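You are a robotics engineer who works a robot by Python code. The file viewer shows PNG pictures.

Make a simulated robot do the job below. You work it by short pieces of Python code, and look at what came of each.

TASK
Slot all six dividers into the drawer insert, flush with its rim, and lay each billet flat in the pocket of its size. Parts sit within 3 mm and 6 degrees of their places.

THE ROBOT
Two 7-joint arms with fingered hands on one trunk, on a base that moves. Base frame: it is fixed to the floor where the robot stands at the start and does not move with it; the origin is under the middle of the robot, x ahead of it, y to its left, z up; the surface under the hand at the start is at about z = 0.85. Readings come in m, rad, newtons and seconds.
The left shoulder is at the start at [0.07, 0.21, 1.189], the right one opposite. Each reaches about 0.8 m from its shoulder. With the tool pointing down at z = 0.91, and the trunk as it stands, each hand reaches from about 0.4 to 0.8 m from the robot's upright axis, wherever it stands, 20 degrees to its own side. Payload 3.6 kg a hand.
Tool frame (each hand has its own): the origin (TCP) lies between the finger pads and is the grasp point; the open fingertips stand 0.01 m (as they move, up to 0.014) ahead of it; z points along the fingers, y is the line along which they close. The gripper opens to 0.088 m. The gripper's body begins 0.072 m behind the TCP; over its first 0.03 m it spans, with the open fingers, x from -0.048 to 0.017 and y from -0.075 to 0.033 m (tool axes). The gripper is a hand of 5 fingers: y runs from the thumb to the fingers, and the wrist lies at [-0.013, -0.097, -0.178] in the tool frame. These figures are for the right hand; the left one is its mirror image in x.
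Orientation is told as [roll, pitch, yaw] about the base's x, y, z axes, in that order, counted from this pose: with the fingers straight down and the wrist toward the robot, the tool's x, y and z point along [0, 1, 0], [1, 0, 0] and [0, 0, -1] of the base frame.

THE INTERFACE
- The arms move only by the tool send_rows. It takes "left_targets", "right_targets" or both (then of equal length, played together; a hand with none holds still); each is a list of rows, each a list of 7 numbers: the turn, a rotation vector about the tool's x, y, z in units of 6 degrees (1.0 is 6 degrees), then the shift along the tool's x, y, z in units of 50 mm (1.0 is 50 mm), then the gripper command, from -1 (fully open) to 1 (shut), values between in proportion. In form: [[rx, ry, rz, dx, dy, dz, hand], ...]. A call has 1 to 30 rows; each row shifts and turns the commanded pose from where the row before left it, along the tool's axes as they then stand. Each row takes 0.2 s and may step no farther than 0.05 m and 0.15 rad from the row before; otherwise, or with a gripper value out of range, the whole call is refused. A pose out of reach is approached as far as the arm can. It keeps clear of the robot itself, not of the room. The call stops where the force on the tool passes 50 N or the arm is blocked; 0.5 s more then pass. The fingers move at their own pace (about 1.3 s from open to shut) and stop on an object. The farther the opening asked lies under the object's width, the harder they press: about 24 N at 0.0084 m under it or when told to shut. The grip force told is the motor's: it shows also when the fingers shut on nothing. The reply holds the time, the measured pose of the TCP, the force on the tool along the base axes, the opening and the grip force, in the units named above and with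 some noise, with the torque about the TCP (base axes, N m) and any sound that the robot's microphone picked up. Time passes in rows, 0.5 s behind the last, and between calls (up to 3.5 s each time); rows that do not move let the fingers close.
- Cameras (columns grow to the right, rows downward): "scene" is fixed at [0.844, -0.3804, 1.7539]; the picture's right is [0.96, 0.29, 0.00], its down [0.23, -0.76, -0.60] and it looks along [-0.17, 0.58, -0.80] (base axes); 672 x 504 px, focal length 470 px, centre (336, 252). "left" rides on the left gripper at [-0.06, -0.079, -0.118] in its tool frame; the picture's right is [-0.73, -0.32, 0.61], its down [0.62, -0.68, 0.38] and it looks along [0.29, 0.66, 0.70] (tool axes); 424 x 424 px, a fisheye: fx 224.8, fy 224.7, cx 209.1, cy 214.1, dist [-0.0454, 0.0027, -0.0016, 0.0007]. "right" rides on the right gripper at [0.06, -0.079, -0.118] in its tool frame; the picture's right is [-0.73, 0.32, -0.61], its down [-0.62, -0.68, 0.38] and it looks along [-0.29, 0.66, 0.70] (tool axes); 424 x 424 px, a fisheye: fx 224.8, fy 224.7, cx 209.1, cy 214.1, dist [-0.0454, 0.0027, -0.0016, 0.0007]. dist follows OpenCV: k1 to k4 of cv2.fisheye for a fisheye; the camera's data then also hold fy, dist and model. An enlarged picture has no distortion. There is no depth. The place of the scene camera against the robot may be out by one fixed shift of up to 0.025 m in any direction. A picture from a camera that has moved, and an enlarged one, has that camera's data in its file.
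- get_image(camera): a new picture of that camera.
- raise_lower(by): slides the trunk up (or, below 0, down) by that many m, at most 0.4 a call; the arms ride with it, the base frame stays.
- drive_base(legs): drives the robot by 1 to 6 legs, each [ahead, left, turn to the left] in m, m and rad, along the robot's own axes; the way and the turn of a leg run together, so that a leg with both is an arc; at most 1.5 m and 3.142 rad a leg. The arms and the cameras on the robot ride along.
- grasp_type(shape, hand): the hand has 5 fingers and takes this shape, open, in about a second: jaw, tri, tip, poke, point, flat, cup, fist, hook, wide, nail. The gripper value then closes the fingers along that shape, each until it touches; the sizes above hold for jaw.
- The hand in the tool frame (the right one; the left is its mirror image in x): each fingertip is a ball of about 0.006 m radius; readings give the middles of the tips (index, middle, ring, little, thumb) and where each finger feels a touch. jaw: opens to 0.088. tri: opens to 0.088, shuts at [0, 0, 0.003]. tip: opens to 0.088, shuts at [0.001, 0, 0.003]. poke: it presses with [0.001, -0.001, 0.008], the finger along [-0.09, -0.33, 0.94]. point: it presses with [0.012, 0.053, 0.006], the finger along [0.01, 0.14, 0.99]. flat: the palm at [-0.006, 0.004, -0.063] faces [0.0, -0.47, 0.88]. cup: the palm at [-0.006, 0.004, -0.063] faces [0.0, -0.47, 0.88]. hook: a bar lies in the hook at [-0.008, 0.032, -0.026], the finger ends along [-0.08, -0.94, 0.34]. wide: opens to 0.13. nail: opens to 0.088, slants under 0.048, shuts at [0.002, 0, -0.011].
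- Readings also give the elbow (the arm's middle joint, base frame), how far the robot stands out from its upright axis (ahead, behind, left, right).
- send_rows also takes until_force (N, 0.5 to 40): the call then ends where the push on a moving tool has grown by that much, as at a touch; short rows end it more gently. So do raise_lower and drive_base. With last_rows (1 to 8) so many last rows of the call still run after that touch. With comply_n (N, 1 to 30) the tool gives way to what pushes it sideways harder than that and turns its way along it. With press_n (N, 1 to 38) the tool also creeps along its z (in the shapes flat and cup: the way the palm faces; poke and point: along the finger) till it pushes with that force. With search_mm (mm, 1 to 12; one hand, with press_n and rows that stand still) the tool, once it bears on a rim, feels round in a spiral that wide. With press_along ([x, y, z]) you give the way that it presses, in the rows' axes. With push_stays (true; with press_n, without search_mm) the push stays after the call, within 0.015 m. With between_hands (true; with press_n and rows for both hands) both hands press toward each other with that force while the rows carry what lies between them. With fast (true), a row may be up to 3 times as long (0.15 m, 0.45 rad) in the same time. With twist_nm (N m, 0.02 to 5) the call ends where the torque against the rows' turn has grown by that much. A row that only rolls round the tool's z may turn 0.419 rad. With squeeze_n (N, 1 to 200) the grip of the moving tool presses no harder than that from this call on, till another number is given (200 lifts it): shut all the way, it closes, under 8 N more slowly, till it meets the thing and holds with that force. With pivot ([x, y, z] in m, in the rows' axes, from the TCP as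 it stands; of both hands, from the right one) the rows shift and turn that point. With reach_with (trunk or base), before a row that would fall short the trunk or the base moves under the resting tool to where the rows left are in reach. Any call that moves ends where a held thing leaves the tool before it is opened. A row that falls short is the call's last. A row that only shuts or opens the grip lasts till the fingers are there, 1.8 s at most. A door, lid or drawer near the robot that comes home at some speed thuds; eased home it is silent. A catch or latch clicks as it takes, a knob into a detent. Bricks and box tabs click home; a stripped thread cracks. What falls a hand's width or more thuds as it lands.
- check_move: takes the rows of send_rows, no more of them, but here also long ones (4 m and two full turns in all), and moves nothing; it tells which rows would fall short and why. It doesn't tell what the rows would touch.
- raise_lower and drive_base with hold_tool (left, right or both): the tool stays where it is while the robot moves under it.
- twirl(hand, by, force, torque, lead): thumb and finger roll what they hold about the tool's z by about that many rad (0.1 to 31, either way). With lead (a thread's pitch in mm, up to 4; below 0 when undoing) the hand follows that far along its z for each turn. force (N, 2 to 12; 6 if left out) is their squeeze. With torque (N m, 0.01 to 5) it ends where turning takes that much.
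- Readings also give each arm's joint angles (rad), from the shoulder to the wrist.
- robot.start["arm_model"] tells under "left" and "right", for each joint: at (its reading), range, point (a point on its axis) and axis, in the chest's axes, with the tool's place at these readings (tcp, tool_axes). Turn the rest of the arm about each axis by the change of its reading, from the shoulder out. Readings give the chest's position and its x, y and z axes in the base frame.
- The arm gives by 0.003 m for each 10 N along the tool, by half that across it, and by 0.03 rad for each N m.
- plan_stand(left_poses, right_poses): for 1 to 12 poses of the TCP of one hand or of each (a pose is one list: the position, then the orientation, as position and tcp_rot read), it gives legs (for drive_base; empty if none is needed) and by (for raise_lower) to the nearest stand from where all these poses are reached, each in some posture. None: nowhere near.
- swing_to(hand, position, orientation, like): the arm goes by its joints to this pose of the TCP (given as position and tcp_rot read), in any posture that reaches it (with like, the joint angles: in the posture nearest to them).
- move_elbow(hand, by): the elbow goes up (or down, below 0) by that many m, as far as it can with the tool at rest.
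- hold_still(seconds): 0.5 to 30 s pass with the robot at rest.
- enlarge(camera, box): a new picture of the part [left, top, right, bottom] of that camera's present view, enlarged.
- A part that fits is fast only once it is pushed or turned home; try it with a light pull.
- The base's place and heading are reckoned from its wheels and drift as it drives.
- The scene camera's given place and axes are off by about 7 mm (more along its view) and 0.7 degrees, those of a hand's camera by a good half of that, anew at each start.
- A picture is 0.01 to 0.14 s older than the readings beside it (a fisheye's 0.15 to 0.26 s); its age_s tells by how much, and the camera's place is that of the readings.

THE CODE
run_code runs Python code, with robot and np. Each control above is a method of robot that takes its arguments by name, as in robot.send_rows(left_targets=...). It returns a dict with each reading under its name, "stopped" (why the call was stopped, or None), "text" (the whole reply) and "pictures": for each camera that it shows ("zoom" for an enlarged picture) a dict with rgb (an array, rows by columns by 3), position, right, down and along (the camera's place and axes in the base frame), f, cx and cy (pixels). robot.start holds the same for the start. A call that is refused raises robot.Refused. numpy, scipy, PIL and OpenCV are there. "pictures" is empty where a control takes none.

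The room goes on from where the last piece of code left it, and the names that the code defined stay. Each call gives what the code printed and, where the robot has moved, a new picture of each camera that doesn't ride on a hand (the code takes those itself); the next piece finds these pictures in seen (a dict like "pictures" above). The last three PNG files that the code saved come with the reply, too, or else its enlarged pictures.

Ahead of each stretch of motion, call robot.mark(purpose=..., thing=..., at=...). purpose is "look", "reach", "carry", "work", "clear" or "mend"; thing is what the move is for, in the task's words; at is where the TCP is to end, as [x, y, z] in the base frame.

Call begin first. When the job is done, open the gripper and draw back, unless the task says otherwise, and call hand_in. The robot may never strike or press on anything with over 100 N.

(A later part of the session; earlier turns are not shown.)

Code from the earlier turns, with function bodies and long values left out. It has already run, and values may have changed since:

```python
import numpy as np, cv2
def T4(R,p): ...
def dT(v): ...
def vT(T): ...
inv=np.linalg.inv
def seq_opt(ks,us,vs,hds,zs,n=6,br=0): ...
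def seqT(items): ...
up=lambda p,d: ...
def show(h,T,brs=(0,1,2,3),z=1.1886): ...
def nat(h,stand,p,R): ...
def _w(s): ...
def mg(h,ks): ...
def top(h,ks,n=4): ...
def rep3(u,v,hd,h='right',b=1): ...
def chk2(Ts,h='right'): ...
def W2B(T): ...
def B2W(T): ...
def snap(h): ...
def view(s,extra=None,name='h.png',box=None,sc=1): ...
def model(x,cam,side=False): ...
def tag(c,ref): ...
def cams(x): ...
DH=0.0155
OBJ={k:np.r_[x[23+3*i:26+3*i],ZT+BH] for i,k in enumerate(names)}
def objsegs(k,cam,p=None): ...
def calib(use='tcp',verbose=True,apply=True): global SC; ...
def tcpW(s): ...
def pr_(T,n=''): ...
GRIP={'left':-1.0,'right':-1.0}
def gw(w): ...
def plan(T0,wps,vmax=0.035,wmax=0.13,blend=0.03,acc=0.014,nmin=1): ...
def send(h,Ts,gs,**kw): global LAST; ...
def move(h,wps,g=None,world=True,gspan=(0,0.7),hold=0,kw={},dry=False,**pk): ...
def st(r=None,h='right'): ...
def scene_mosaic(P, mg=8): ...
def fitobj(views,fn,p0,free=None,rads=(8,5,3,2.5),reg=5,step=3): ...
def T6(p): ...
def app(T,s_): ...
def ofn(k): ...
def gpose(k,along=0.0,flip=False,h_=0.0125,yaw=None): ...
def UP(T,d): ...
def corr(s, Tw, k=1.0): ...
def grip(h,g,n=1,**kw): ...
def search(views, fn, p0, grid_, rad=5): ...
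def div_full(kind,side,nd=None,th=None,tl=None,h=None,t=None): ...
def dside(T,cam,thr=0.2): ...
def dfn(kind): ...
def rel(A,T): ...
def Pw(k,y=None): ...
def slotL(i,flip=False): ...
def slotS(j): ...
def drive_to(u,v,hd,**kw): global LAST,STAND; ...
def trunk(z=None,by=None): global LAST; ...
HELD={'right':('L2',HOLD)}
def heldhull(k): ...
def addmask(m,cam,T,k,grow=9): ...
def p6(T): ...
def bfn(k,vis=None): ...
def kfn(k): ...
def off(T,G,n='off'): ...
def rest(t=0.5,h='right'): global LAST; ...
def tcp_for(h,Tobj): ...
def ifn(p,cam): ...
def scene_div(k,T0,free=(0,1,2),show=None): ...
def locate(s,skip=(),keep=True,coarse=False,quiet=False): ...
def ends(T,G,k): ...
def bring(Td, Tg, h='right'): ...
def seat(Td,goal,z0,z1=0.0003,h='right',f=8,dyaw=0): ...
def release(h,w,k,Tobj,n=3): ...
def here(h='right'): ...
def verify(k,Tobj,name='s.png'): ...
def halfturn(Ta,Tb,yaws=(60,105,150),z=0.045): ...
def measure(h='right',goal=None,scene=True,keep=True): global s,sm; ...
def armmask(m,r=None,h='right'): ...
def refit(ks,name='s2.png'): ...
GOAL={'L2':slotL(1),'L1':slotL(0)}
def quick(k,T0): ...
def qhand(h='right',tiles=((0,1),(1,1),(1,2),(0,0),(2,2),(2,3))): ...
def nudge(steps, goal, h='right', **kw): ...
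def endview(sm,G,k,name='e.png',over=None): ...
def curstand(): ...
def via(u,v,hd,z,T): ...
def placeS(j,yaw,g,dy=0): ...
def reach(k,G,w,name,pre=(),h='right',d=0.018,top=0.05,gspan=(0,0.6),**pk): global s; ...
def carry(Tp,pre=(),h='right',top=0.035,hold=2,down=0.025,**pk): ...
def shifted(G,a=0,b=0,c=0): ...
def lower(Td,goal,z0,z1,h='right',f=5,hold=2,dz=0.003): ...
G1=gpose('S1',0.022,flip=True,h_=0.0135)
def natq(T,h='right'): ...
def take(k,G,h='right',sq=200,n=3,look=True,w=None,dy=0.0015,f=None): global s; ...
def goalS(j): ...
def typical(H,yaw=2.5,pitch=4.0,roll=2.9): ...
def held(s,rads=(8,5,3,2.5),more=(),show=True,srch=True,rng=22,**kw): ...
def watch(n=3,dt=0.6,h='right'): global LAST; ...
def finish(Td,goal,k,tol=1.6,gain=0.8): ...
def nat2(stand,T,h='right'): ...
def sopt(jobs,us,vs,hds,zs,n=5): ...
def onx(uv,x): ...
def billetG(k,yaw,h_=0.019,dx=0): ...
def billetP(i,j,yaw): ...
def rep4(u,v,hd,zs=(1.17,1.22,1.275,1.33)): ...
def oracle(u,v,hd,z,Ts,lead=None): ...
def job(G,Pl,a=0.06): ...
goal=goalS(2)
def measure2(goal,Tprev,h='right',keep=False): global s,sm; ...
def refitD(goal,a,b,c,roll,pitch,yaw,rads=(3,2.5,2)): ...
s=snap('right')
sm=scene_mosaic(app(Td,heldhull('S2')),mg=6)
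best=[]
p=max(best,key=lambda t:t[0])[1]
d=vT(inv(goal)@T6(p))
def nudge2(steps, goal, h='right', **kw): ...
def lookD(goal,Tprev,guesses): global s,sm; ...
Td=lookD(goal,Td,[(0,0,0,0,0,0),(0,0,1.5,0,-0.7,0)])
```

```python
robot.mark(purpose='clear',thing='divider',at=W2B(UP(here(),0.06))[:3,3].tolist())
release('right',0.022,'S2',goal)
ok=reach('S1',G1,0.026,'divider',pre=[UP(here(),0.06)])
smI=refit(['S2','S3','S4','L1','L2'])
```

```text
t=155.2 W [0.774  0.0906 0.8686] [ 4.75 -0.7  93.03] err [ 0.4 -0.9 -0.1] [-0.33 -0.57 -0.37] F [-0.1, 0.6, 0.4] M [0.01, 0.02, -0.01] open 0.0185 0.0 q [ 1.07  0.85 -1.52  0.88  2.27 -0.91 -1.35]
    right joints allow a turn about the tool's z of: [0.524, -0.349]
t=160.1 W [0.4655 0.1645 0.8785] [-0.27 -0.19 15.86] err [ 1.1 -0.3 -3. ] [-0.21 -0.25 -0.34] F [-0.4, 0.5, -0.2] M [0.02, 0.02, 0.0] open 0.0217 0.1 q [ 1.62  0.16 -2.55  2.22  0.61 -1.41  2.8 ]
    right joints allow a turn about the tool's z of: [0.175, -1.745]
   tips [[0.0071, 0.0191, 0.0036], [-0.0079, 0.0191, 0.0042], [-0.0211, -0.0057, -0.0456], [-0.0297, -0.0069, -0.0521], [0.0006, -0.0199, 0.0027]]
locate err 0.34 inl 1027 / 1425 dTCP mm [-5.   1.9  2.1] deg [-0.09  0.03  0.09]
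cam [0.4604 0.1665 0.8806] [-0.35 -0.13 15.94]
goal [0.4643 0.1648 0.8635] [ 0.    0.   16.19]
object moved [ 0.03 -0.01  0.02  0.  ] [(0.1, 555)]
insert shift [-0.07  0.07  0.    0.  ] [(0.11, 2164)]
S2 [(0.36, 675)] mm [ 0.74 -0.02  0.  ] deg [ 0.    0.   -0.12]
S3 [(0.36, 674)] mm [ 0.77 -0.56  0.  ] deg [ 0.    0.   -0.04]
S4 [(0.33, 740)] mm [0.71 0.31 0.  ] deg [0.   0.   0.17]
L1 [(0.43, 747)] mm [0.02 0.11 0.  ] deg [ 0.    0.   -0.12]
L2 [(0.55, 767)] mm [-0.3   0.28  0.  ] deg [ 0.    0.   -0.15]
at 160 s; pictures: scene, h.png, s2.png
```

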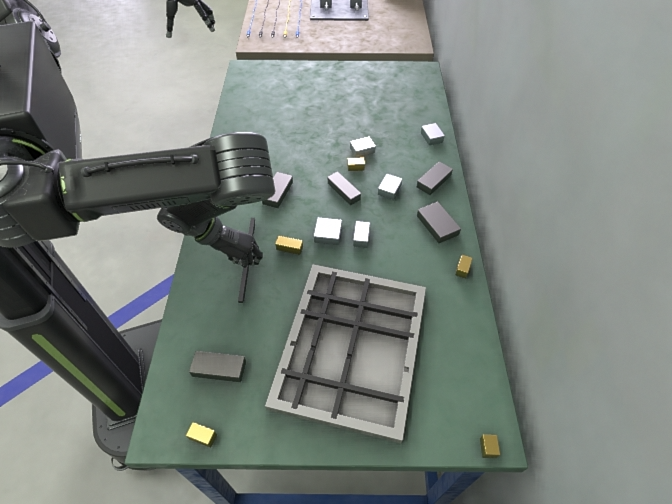

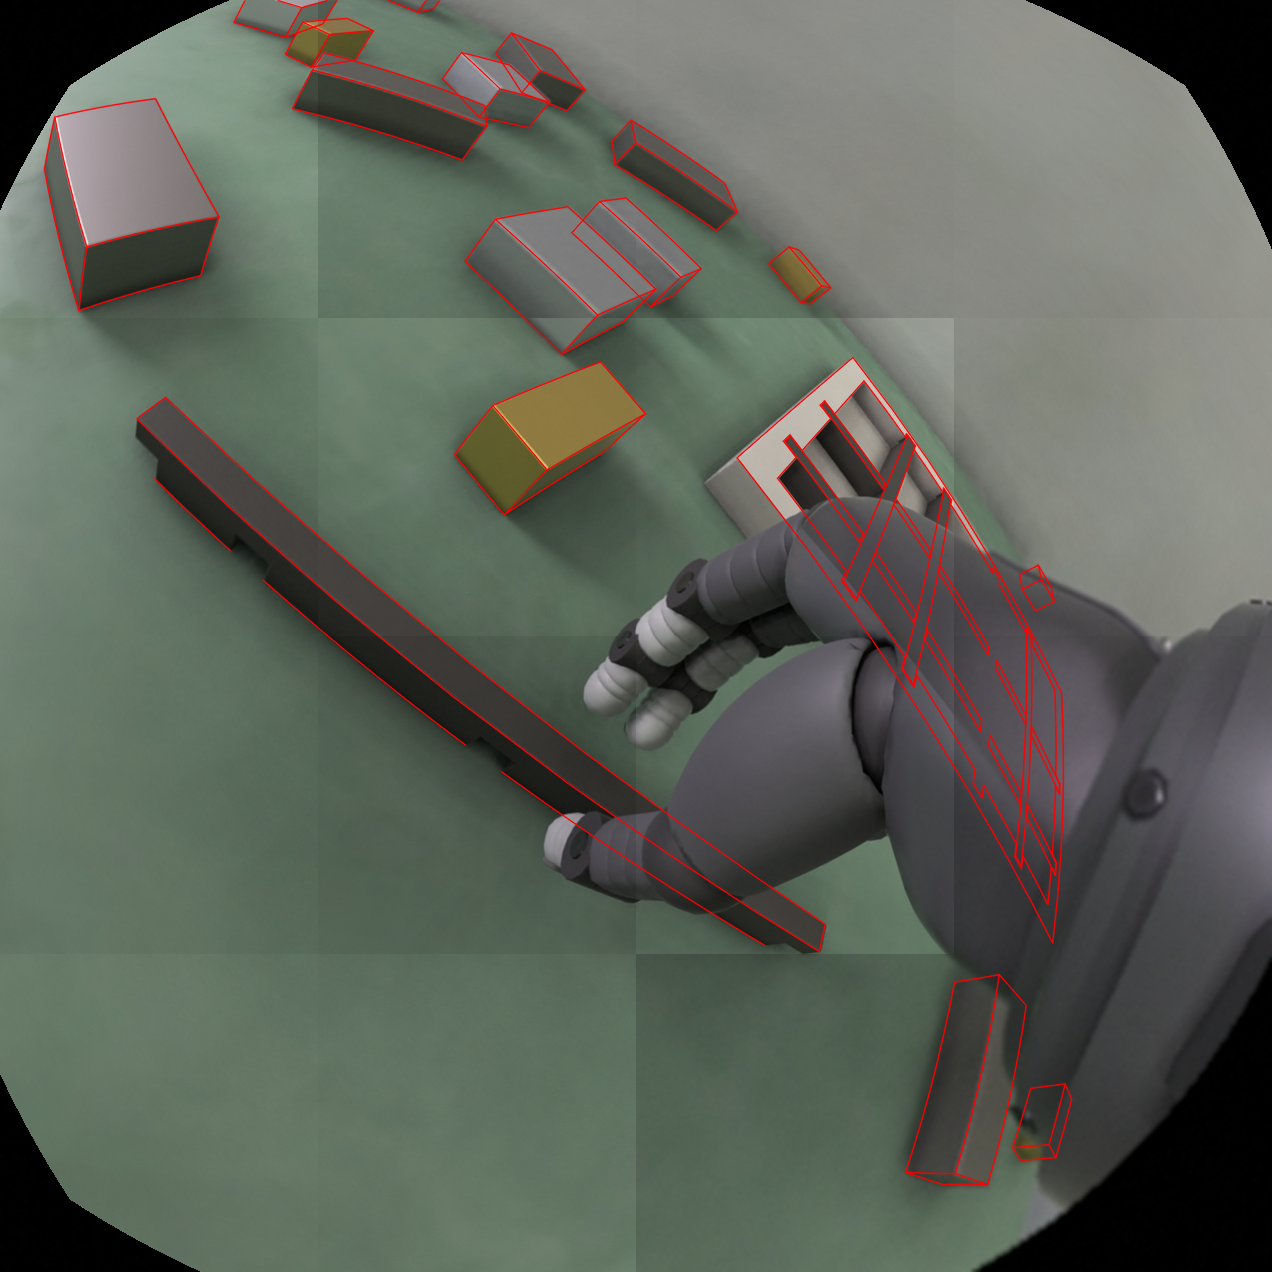

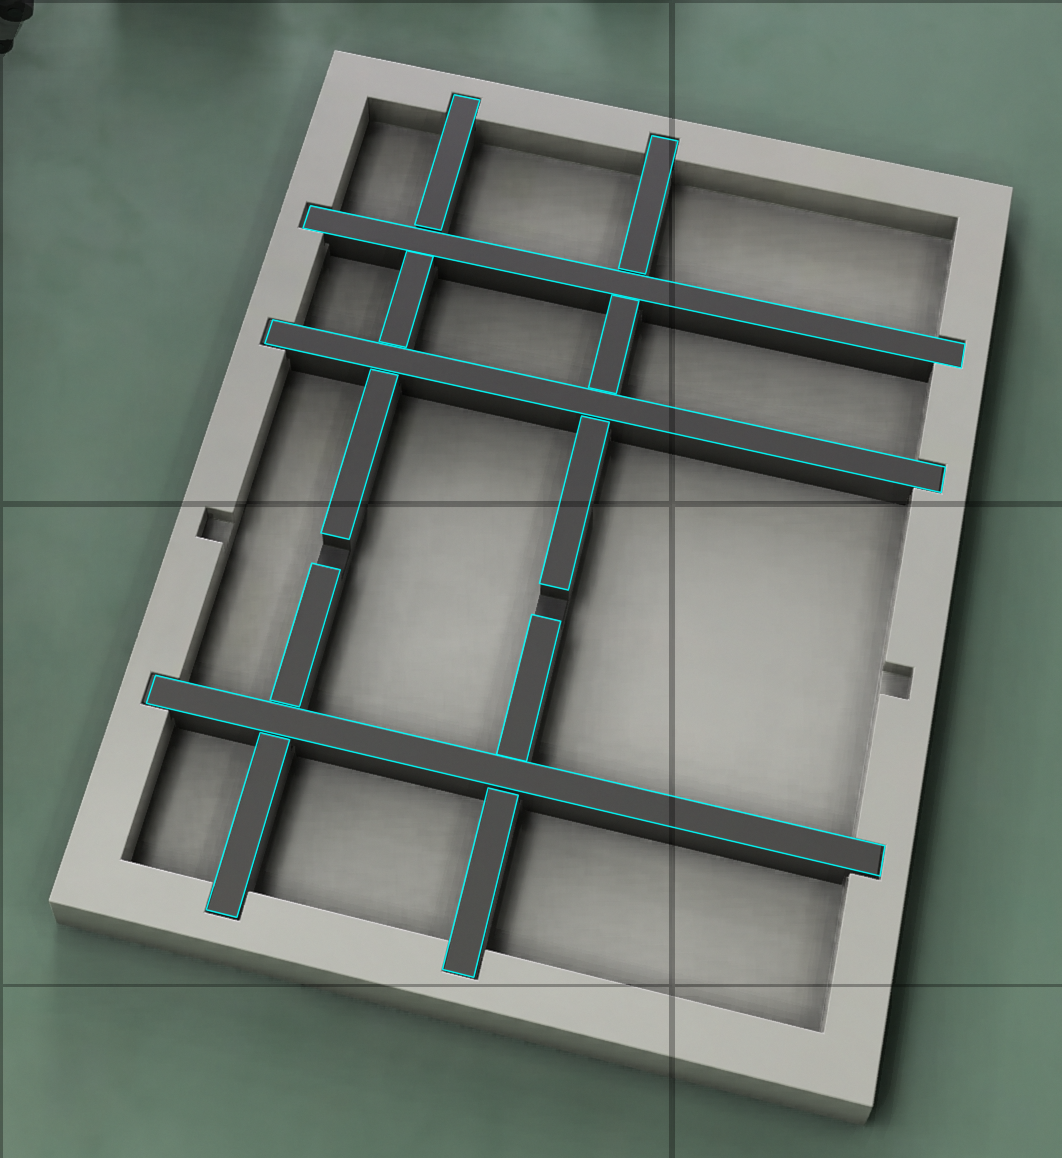

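```python
goal=goalS(1); GOAL['S1']=slotS(1)
Gc=corr(s,G1@T4(np.eye(3),[0,0.0015,0]))
Hh=typical(inv(G1)@T6(OBJ['S1']),yaw=0.5,pitch=4.6,roll=2.5); Tp=UP(goal,DH+0.008)@inv(Hh); pr_(Tp)
pk=dict(vmax=0.035,wmax=0.11,acc=0.010,blend=0.03)
Ts=plan(W2B(Gc),[W2B(T) for T in [UP(Gc,0.06),UP(Tp,0.035),Tp]],**pk)
t=chk2([W2B(Gc)]+Ts+[W2B(UP(Tp,-0.025))]); print(len(Ts),t)
if t.startswith('every'):
    Td=take('S1',G1,sq=7,w=0.021)
```

```text
crossings [[-0.18, 0.02], [-0.36, -0.3]] aim [-0.18 -0.14]
 [0.7768 0.0149 0.8917] [ 4.62 -2.46 92.54]
19 every row is in reach
t=161.4 W [0.4704 0.1634 0.8612] [ 0.13 -0.07 15.91] err [ 0.7 -0.3 -3.1] [-0.16 -0.26 -0.53] F [-0.1, 0.8, -0.8] M [-0.01, 0.01, -0.03] open 0.0212 0.0 q [ 1.57  0.2  -2.55  2.17  0.55 -1.41  2.77]
    right joints allow a turn about the tool's z of: [0.349, -1.745]
t=163.4 W [0.4699 0.1634 0.8609] [ 0.13 -0.07 15.91] err [ 0.2 -0.3 -3.4] [-0.16 -0.26 -0.53] F [-0.1, 0.7, -1.0] M [0.02, -0.04, -0.03] open 0.0063 7.0 q [ 1.56  0.2  -2.55  2.17  0.55 -1.41  2.77]
    right_touch: [[0.0067, 0.0028, 0.004], [-0.0069, 0.0025, 0.0032], -, -, [0.0005, -0.0063, 0.0016]]
    right joints allow a turn about the tool's z of: [0.349, -1.745]
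   tips [[0.0073, 0.0067, 0.0029], [-0.0068, 0.007, 0.0024], [-0.0218, -0.0056, -0.0517], [-0.03, -0.0071, -0.058], [0.0001, -0.0126, 0.0019]]
locate err 0.42 inl 763 / 1127 dTCP mm [-2.8  1.5  1.7] deg [-0.05 -0.03  0.1 ]
held S1 [(0.13, 989)] slip mm [-0.6 -0.6  1.2] deg [-0.86 -0.21  1.11] | in hand [22.6 -2.1 -3.2] [  -0.86   -0.2  -178.89]
at 163 s; pictures: scene, h.png
```

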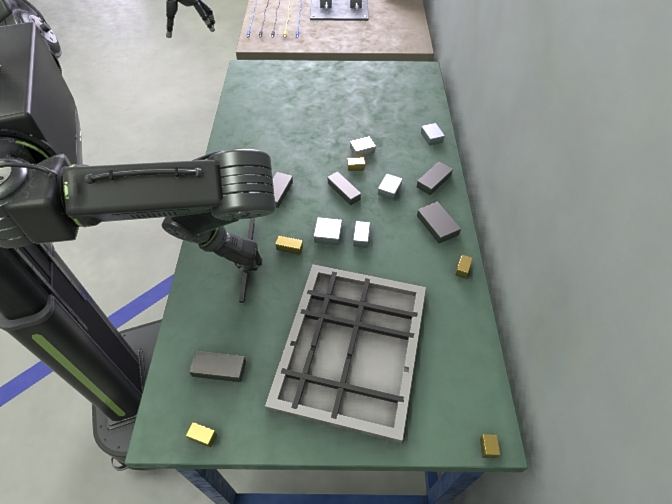

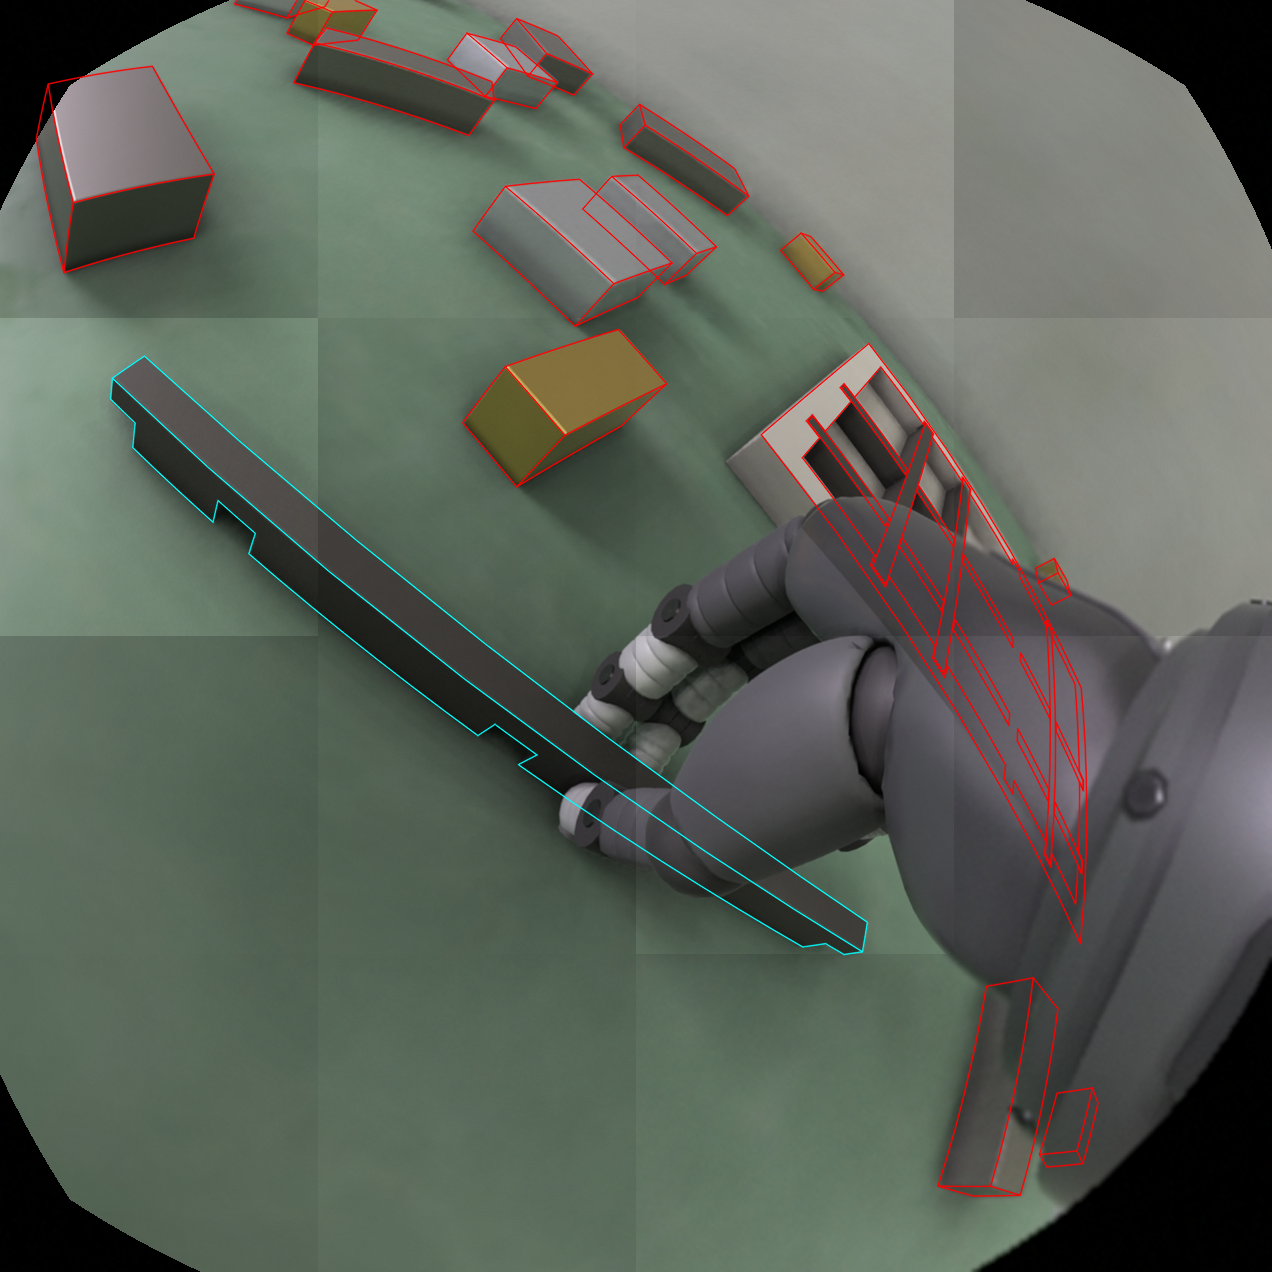

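```python
HELD['right']=('S1',typical(HELD['right'][1],yaw=1.5,pitch=4.6,roll=2.5))
Tp=tcp_for('right',UP(goal,DH+0.008))
robot.mark(purpose='carry',thing='divider',at=W2B(tcp_for('right',goal))[:3,3].tolist())
if carry(Tp,pre=[UP(here(),0.07)],hold=3):
    Td=measure(goal=goal)
```

```text
rows 19
t=168.6 W [0.7787 0.0128 0.8882] [ 4.29 -2.14 91.14] err [ 1.4 -1.8 -2.2] [-0.24 -0.38 -0.41] F [0.9, 0.6, -0.3] M [0.0, 0.0, 0.05] open 0.0062 7.1 q [ 1.18  1.05 -1.75  1.    2.53 -0.88 -1.51]
    right_touch: [[0.0076, 0.002, 0.0025], [-0.0065, 0.0031, 0.0031], -, -, [-0.0005, -0.0072, 0.0018]]
    right joints allow a turn about the tool's z of: [0.524, -0.349]
locate err 0.46 inl 1580 / 2346 dTCP mm [-0.4 -0.8  1. ] deg [-0.06 -0.02  0.05]
held S1 [(0.31, 976)] slip mm [-0.5 -0.3 -0.7] deg [0.97 0.29 0.14] | in hand [23.1 -2.4 -1.1] [  -1.54   -4.3  -178.37]
hand cam mm [ 0.28 -2.79 21.34] deg [ 0.66 -0.1  -0.22]
held S1 [(0.33, 979), (0.69, 157)] slip mm [ 0.2 -0.1  0.1] deg [0.06 0.11 0.05] | in hand [22.9 -2.4 -1.2] [  -1.48   -4.19 -178.33]
both mm [ 0.49 -2.86 21.41] deg [ 0.72  0.01 -0.18]
   ends (along,side,up) mm [[0.49, -2.49, 21.44], [0.49, -3.23, 21.38]]
at 169 s; pictures: scene, h.png, s.png
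```

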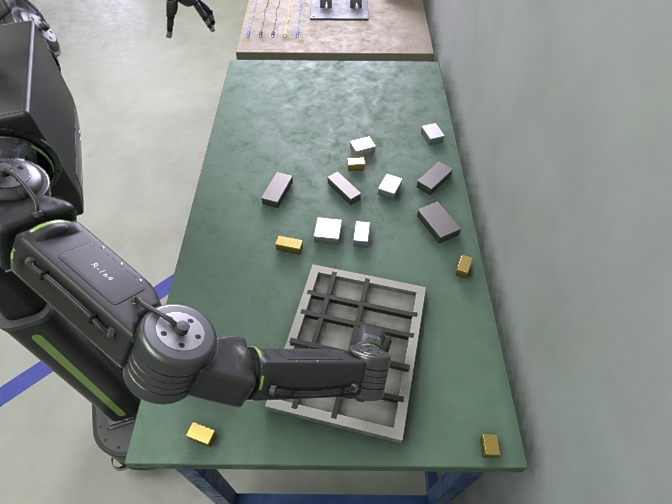

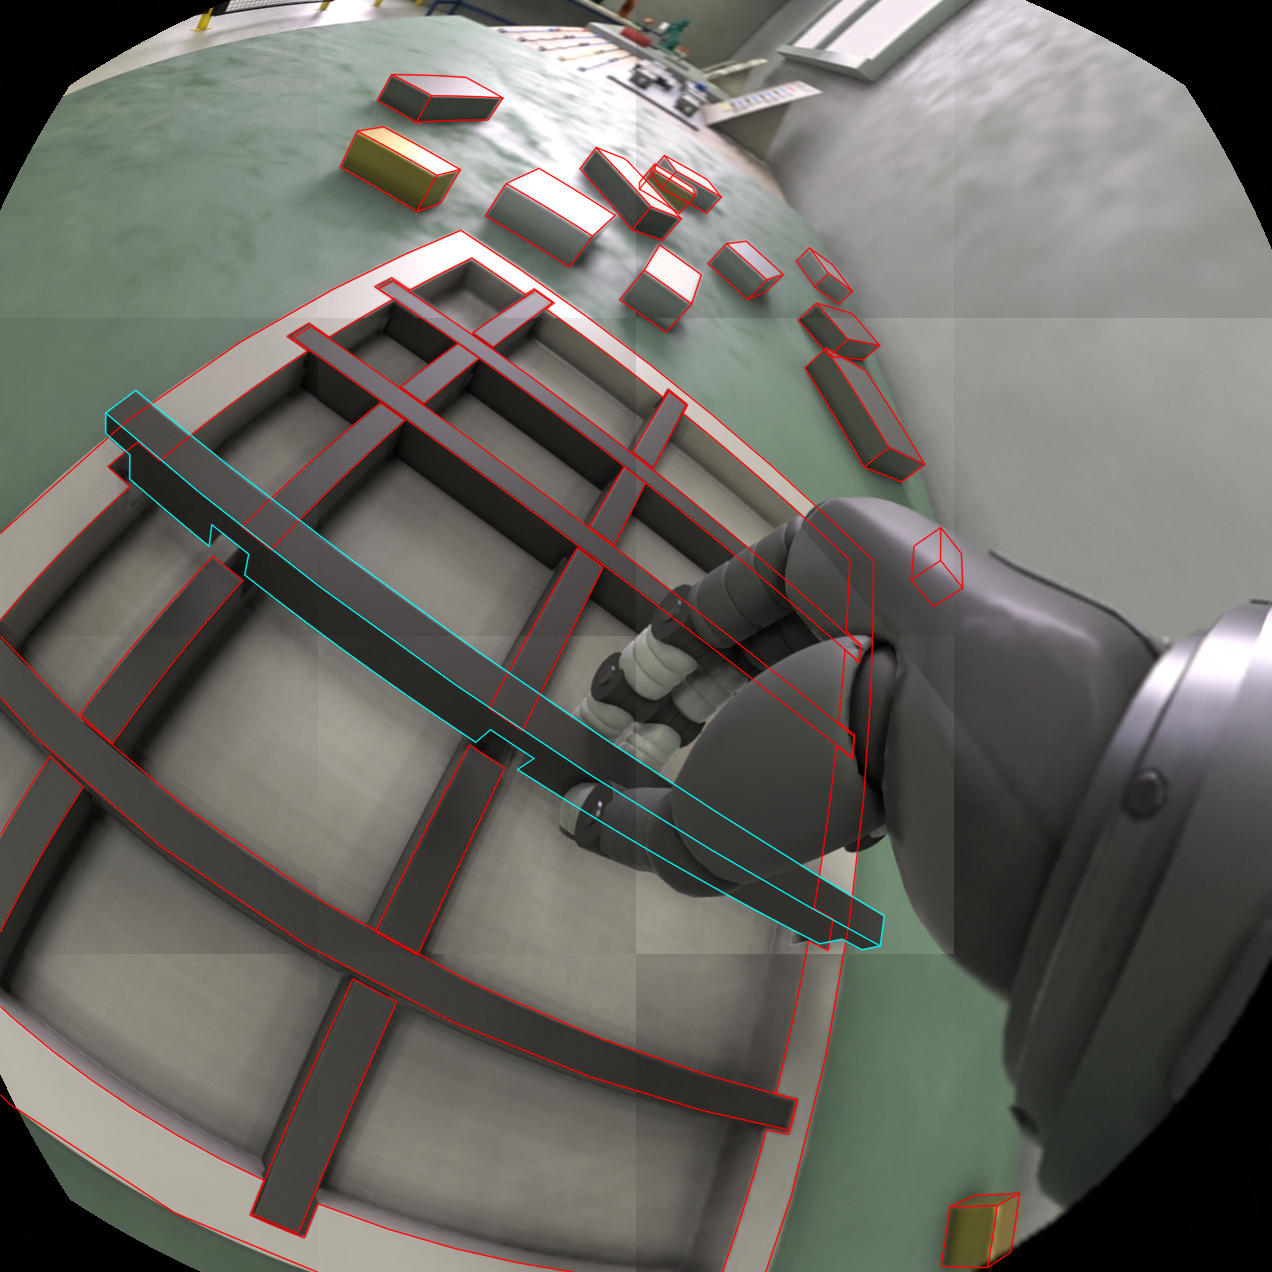

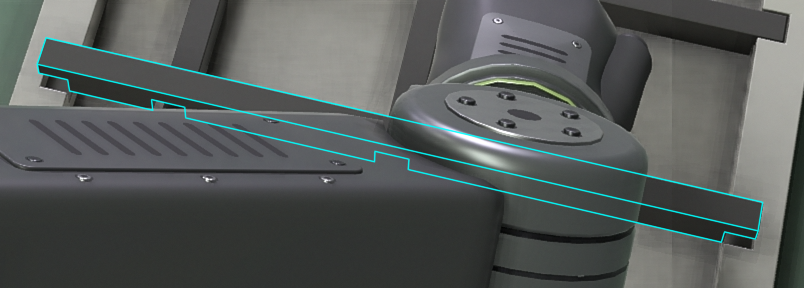

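```python
move('right',[bring(Td,UP(goal,DH+0.002))],vmax=0.004,wmax=0.025,acc=0.003,hold=3)
Td=measure(goal=goal)
```

```text
t=169.9 W [0.7775 0.0157 0.8856] [ 4.17 -1.68 91.6 ] err [ 0.8 -1.8 -0.9] [ 0.03 -0.45 -0.13] F [-0.6, -0.3, -1.1] M [0.01, -0.04, 0.02] open 0.0062 6.8 q [ 1.18  1.04 -1.76  0.99  2.52 -0.88 -1.5 ]
    right_touch: [[0.0066, 0.0021, 0.0029], [-0.0076, 0.0026, 0.0026], -, -, [-0.0001, -0.0073, 0.0021]]
    right joints allow a turn about the tool's z of: [0.524, -0.524]
locate err 0.45 inl 1579 / 2344 dTCP mm [ 0.  -0.1  0.8] deg [-0.11 -0.    0.08]
held S1 [(0.31, 980)] slip mm [-0.2  0.1 -0.1] deg [-0.13 -0.15 -0.03] | in hand [23.  -2.4 -1.1] [  -1.61   -4.34 -178.36]
hand cam mm [-0.3   0.62 18.56] deg [ 0.08 -0.21  0.28]
held S1 [(0.3, 980), (0.8, 148)] slip mm [ 0.2 -0.1  0.1] deg [0.07 0.1  0.04] | in hand [22.8 -2.4 -1.2] [  -1.55   -4.23 -178.33]
both mm [-0.11  0.55 18.63] deg [ 0.15 -0.1   0.31]
   ends (along,side,up) mm [[-0.11, -0.11, 18.42], [-0.11, 1.21, 18.85]]
at 170 s; pictures: scene, h.png, s.png
```

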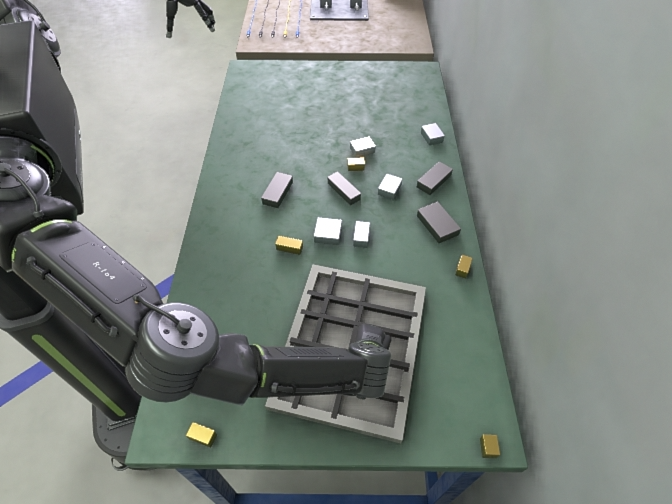

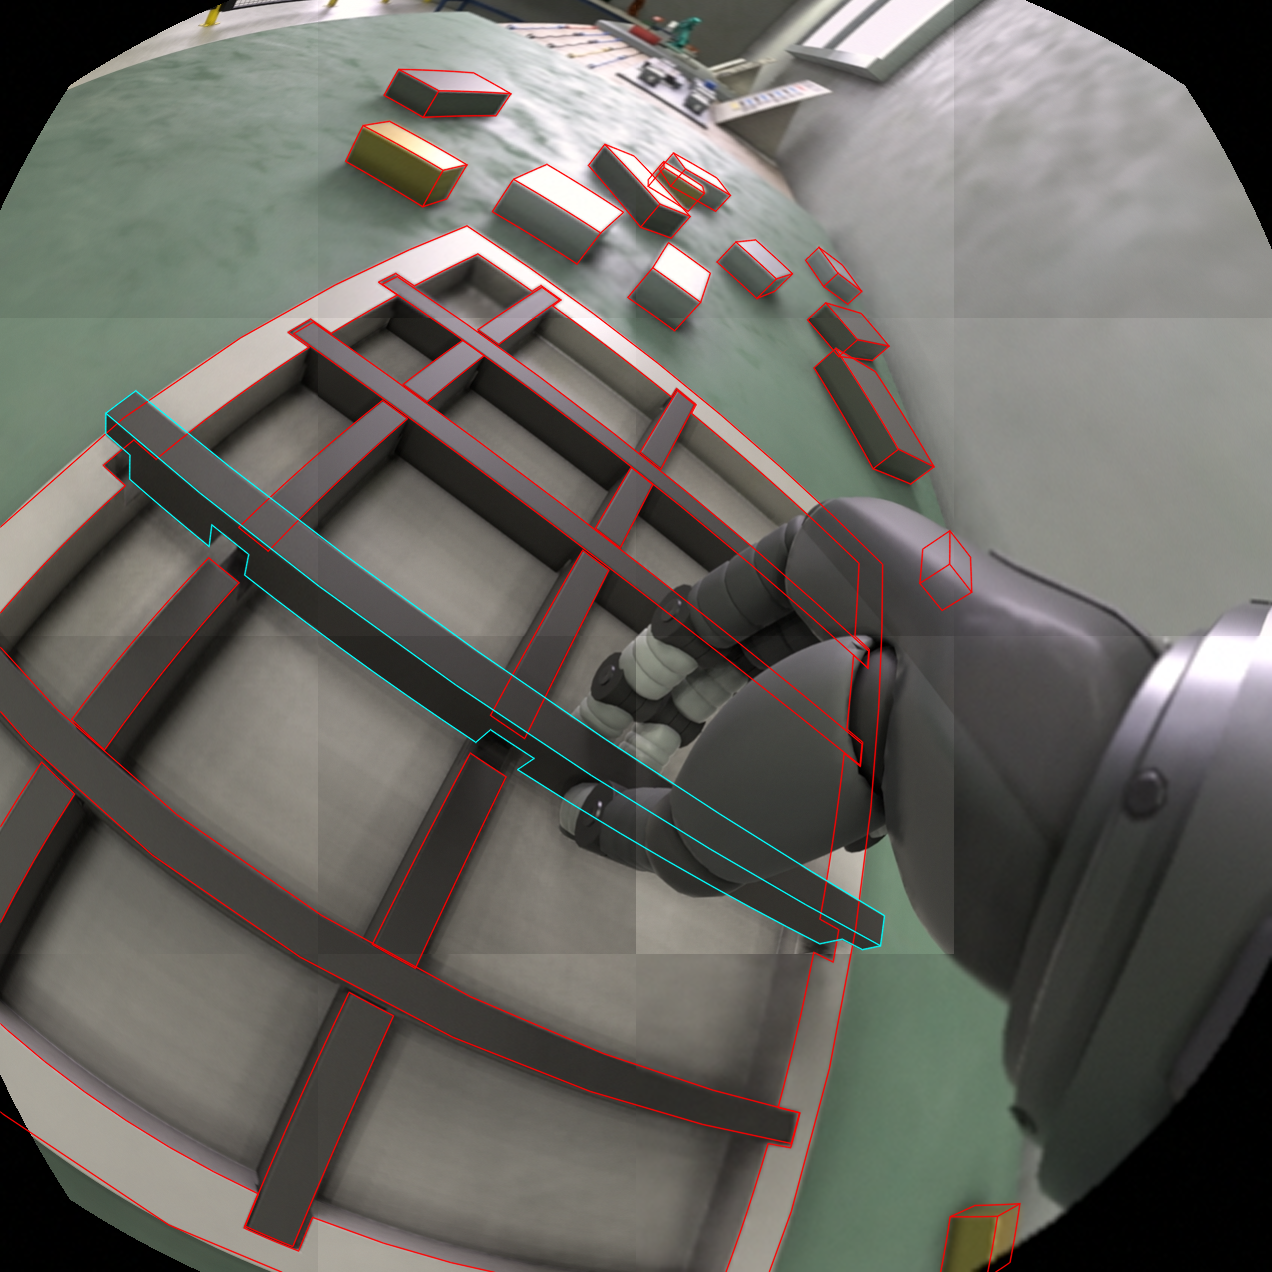

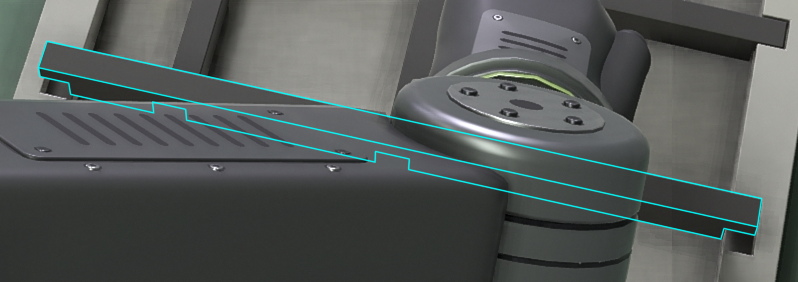

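```python
r=lower(Td,goal,DH+0.001,0.0105,hold=3)
Td=measure(goal=goal,keep=False); endview(sm,goal,'S1')
```

```text
t=171.3 W [0.7784 0.016  0.8787] [ 4.29 -1.51 91.03] err [ 1.6 -0.8  0.4] [ 0.   -0.44 -0.39] F [0.5, -0.2, -0.5] M [0.01, 0.02, 0.02] open 0.0062 6.9 q [ 1.14  1.04 -1.7   0.98  2.49 -0.88 -1.5 ]
    right_touch: [[0.0071, 0.0026, 0.0032], [-0.0067, 0.0035, 0.0026], -, -, [-0.0005, -0.0068, 0.0026]]
    right joints allow a turn about the tool's z of: [0.524, -0.349]
locate err 0.56 inl 1390 / 2324 dTCP mm [-1.4 -0.4  0.3] deg [ 0.09 -0.07  0.16]
held S1 [(0.27, 976)] slip mm [-0.2  0.1 -0. ] deg [ 0.02 -0.02 -0.15] | in hand [23.  -2.4 -1.2] [  -1.51   -4.25 -178.47]
hand cam mm [-0.8   0.88 11.24] deg [ 0.19 -0.08 -0.32]
held S1 [(0.29, 977), (0.62, 150)] slip mm [ 0. -0.  0.] deg [ 0.05  0.   -0.03] | in hand [23.  -2.4 -1.2] [  -1.46   -4.25 -178.5 ]
both mm [-0.8   0.84 11.27] deg [ 0.24 -0.08 -0.35]
   ends (along,side,up) mm [[-0.8, 1.57, 11.1], [-0.8, 0.1, 11.44]]
at 171 s; pictures: scene, h.png, s.png, e.png
```

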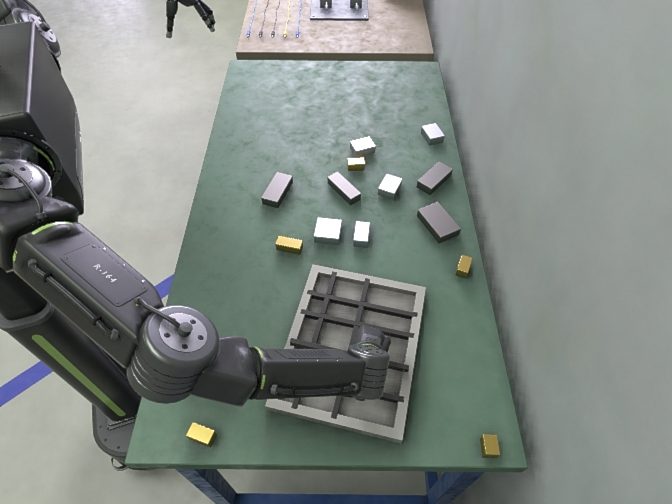

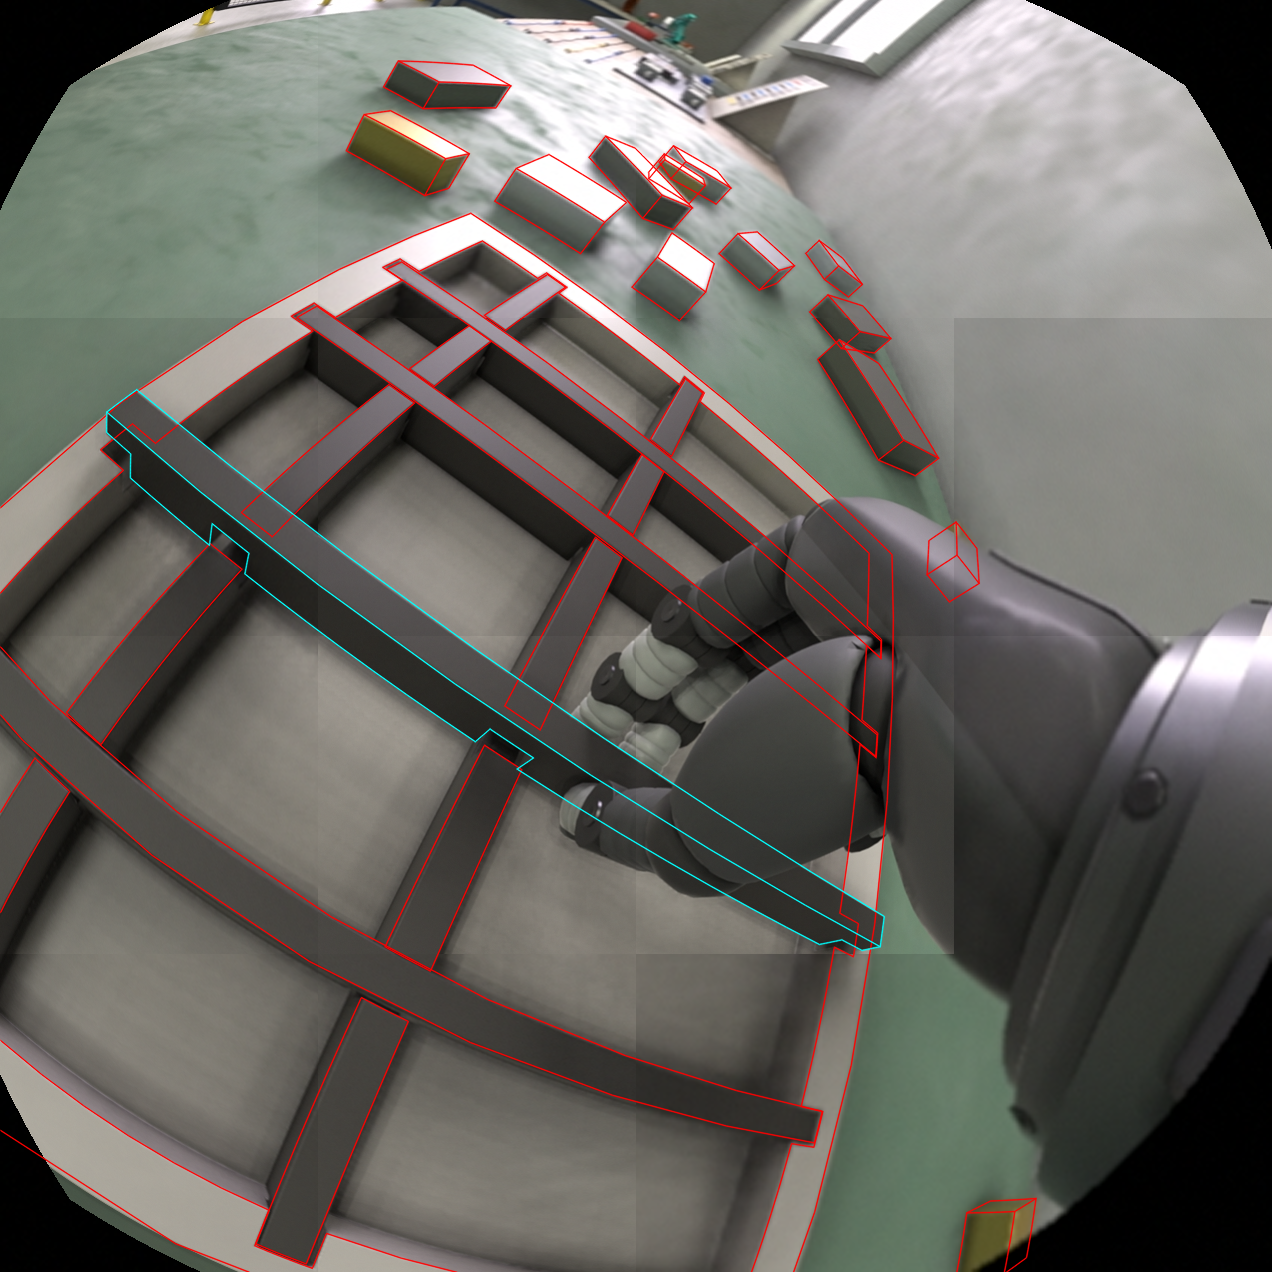

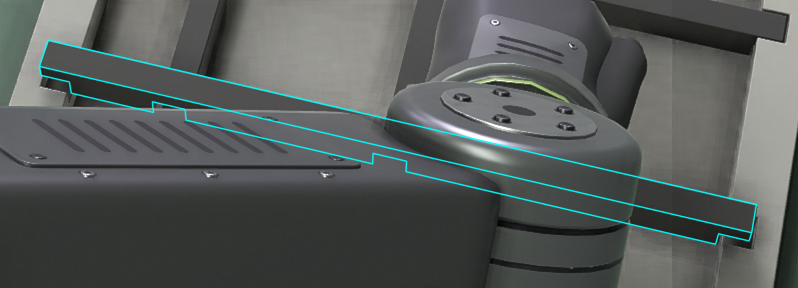

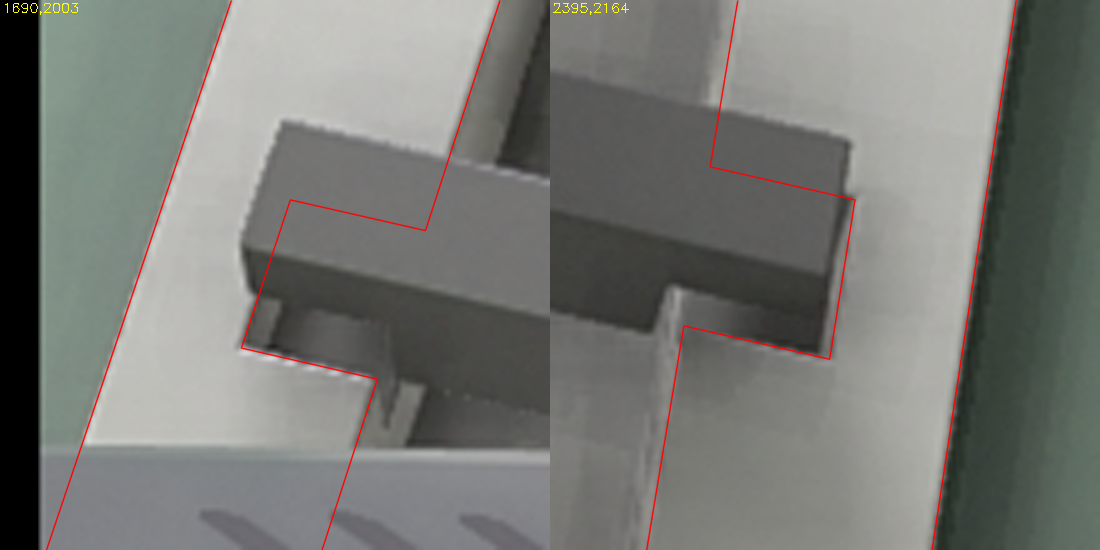

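```python
r=nudge2([(0.55,-0.6,-1.0,0,0,0.22),(0,0,-1.6,0,0,0),(0,0,-2.2,0,0,0),(0,0,-2.4,0,0,0),(0,0,-2.2,0,0,0),(0,0,-1.9,0,0,0),(0,0,0,0,0,0)],goal,until_force=4)
Td=lookD(goal,Td,[(0,0,0,0,0,0),(0,0,7.8,0,0,0),(0,0,7.8,0,3.5,0),(0,0,3.6,0,-1.6,0)])
```

```text
STOPPED: stopped in row 6 (right hand): the force on the tool changed by as much as was asked; the commanded pose now lies on the row's line, as far along as the tool got
t=172.9 W [0.7775 0.0155 0.8739] [ 4.29 -1.51 91.2 ] err [0. 0. 0.] [-0. -0. -0.] F [0.3, 0.4, 1.9] M [0.01, 0.04, 0.03] open 0.0052 6.9 q [ 1.12  1.02 -1.69  0.96  2.5  -0.89 -1.51]
    right_touch: [[0.0074, 0.0019, 0.0045], [-0.0076, 0.0027, 0.0027], -, -, [0.0006, -0.0068, 0.0017]]
    right joints allow a turn about the tool's z of: [0.524, -0.349]
    stopped in row 6 (right hand): the force on the tool changed by as much as was asked; the commanded pose now lies on the row's line, as far along as the tool got
locate err 0.55 inl 1410 / 2352 dTCP mm [ 0.3  0.4 -0.4] deg [ 0.07 -0.01 -0.  ]
[(0.27, 964), (0.73, 126)] mm [-1.69  1.12  7.22] deg [ 2.24  2.43 -0.93]
[(0.83, 304), (0.67, 138)] mm [ 1.03 -0.64  1.26] deg [3.17 0.64 0.75]
[(0.7, 486), (0.37, 70)] mm [0.84 0.17 9.05] deg [-9.8   1.73  0.39]
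[(0.33, 963), (0.87, 133)] mm [0.26 0.66 7.75] deg [ 2.61  3.39 -0.41]
[(0.78, 381), (0.55, 108)] mm [ 0.61 -1.16  4.4 ] deg [ 7.68 -1.06 -0.47]
cam [0.7778 0.016  0.8736] [ 4.27 -1.57 91.2 ]
held S1 [(0.26, 967), (0.73, 124)] slip mm [-2.   0.4 -0.7] deg [-0.36 -1.01 -0.53] | in hand [24.9 -2.4 -2.5] [   0.57   -1.83 -179.13]
off mm [-1.76  1.13  7.21] deg [ 2.23  2.4  -0.95]
   ends (along,side,up) mm [[-1.64, 3.05, 12.32], [-1.88, -0.78, 2.1]]
at 173 s; pictures: scene, e.png, h2.png
```

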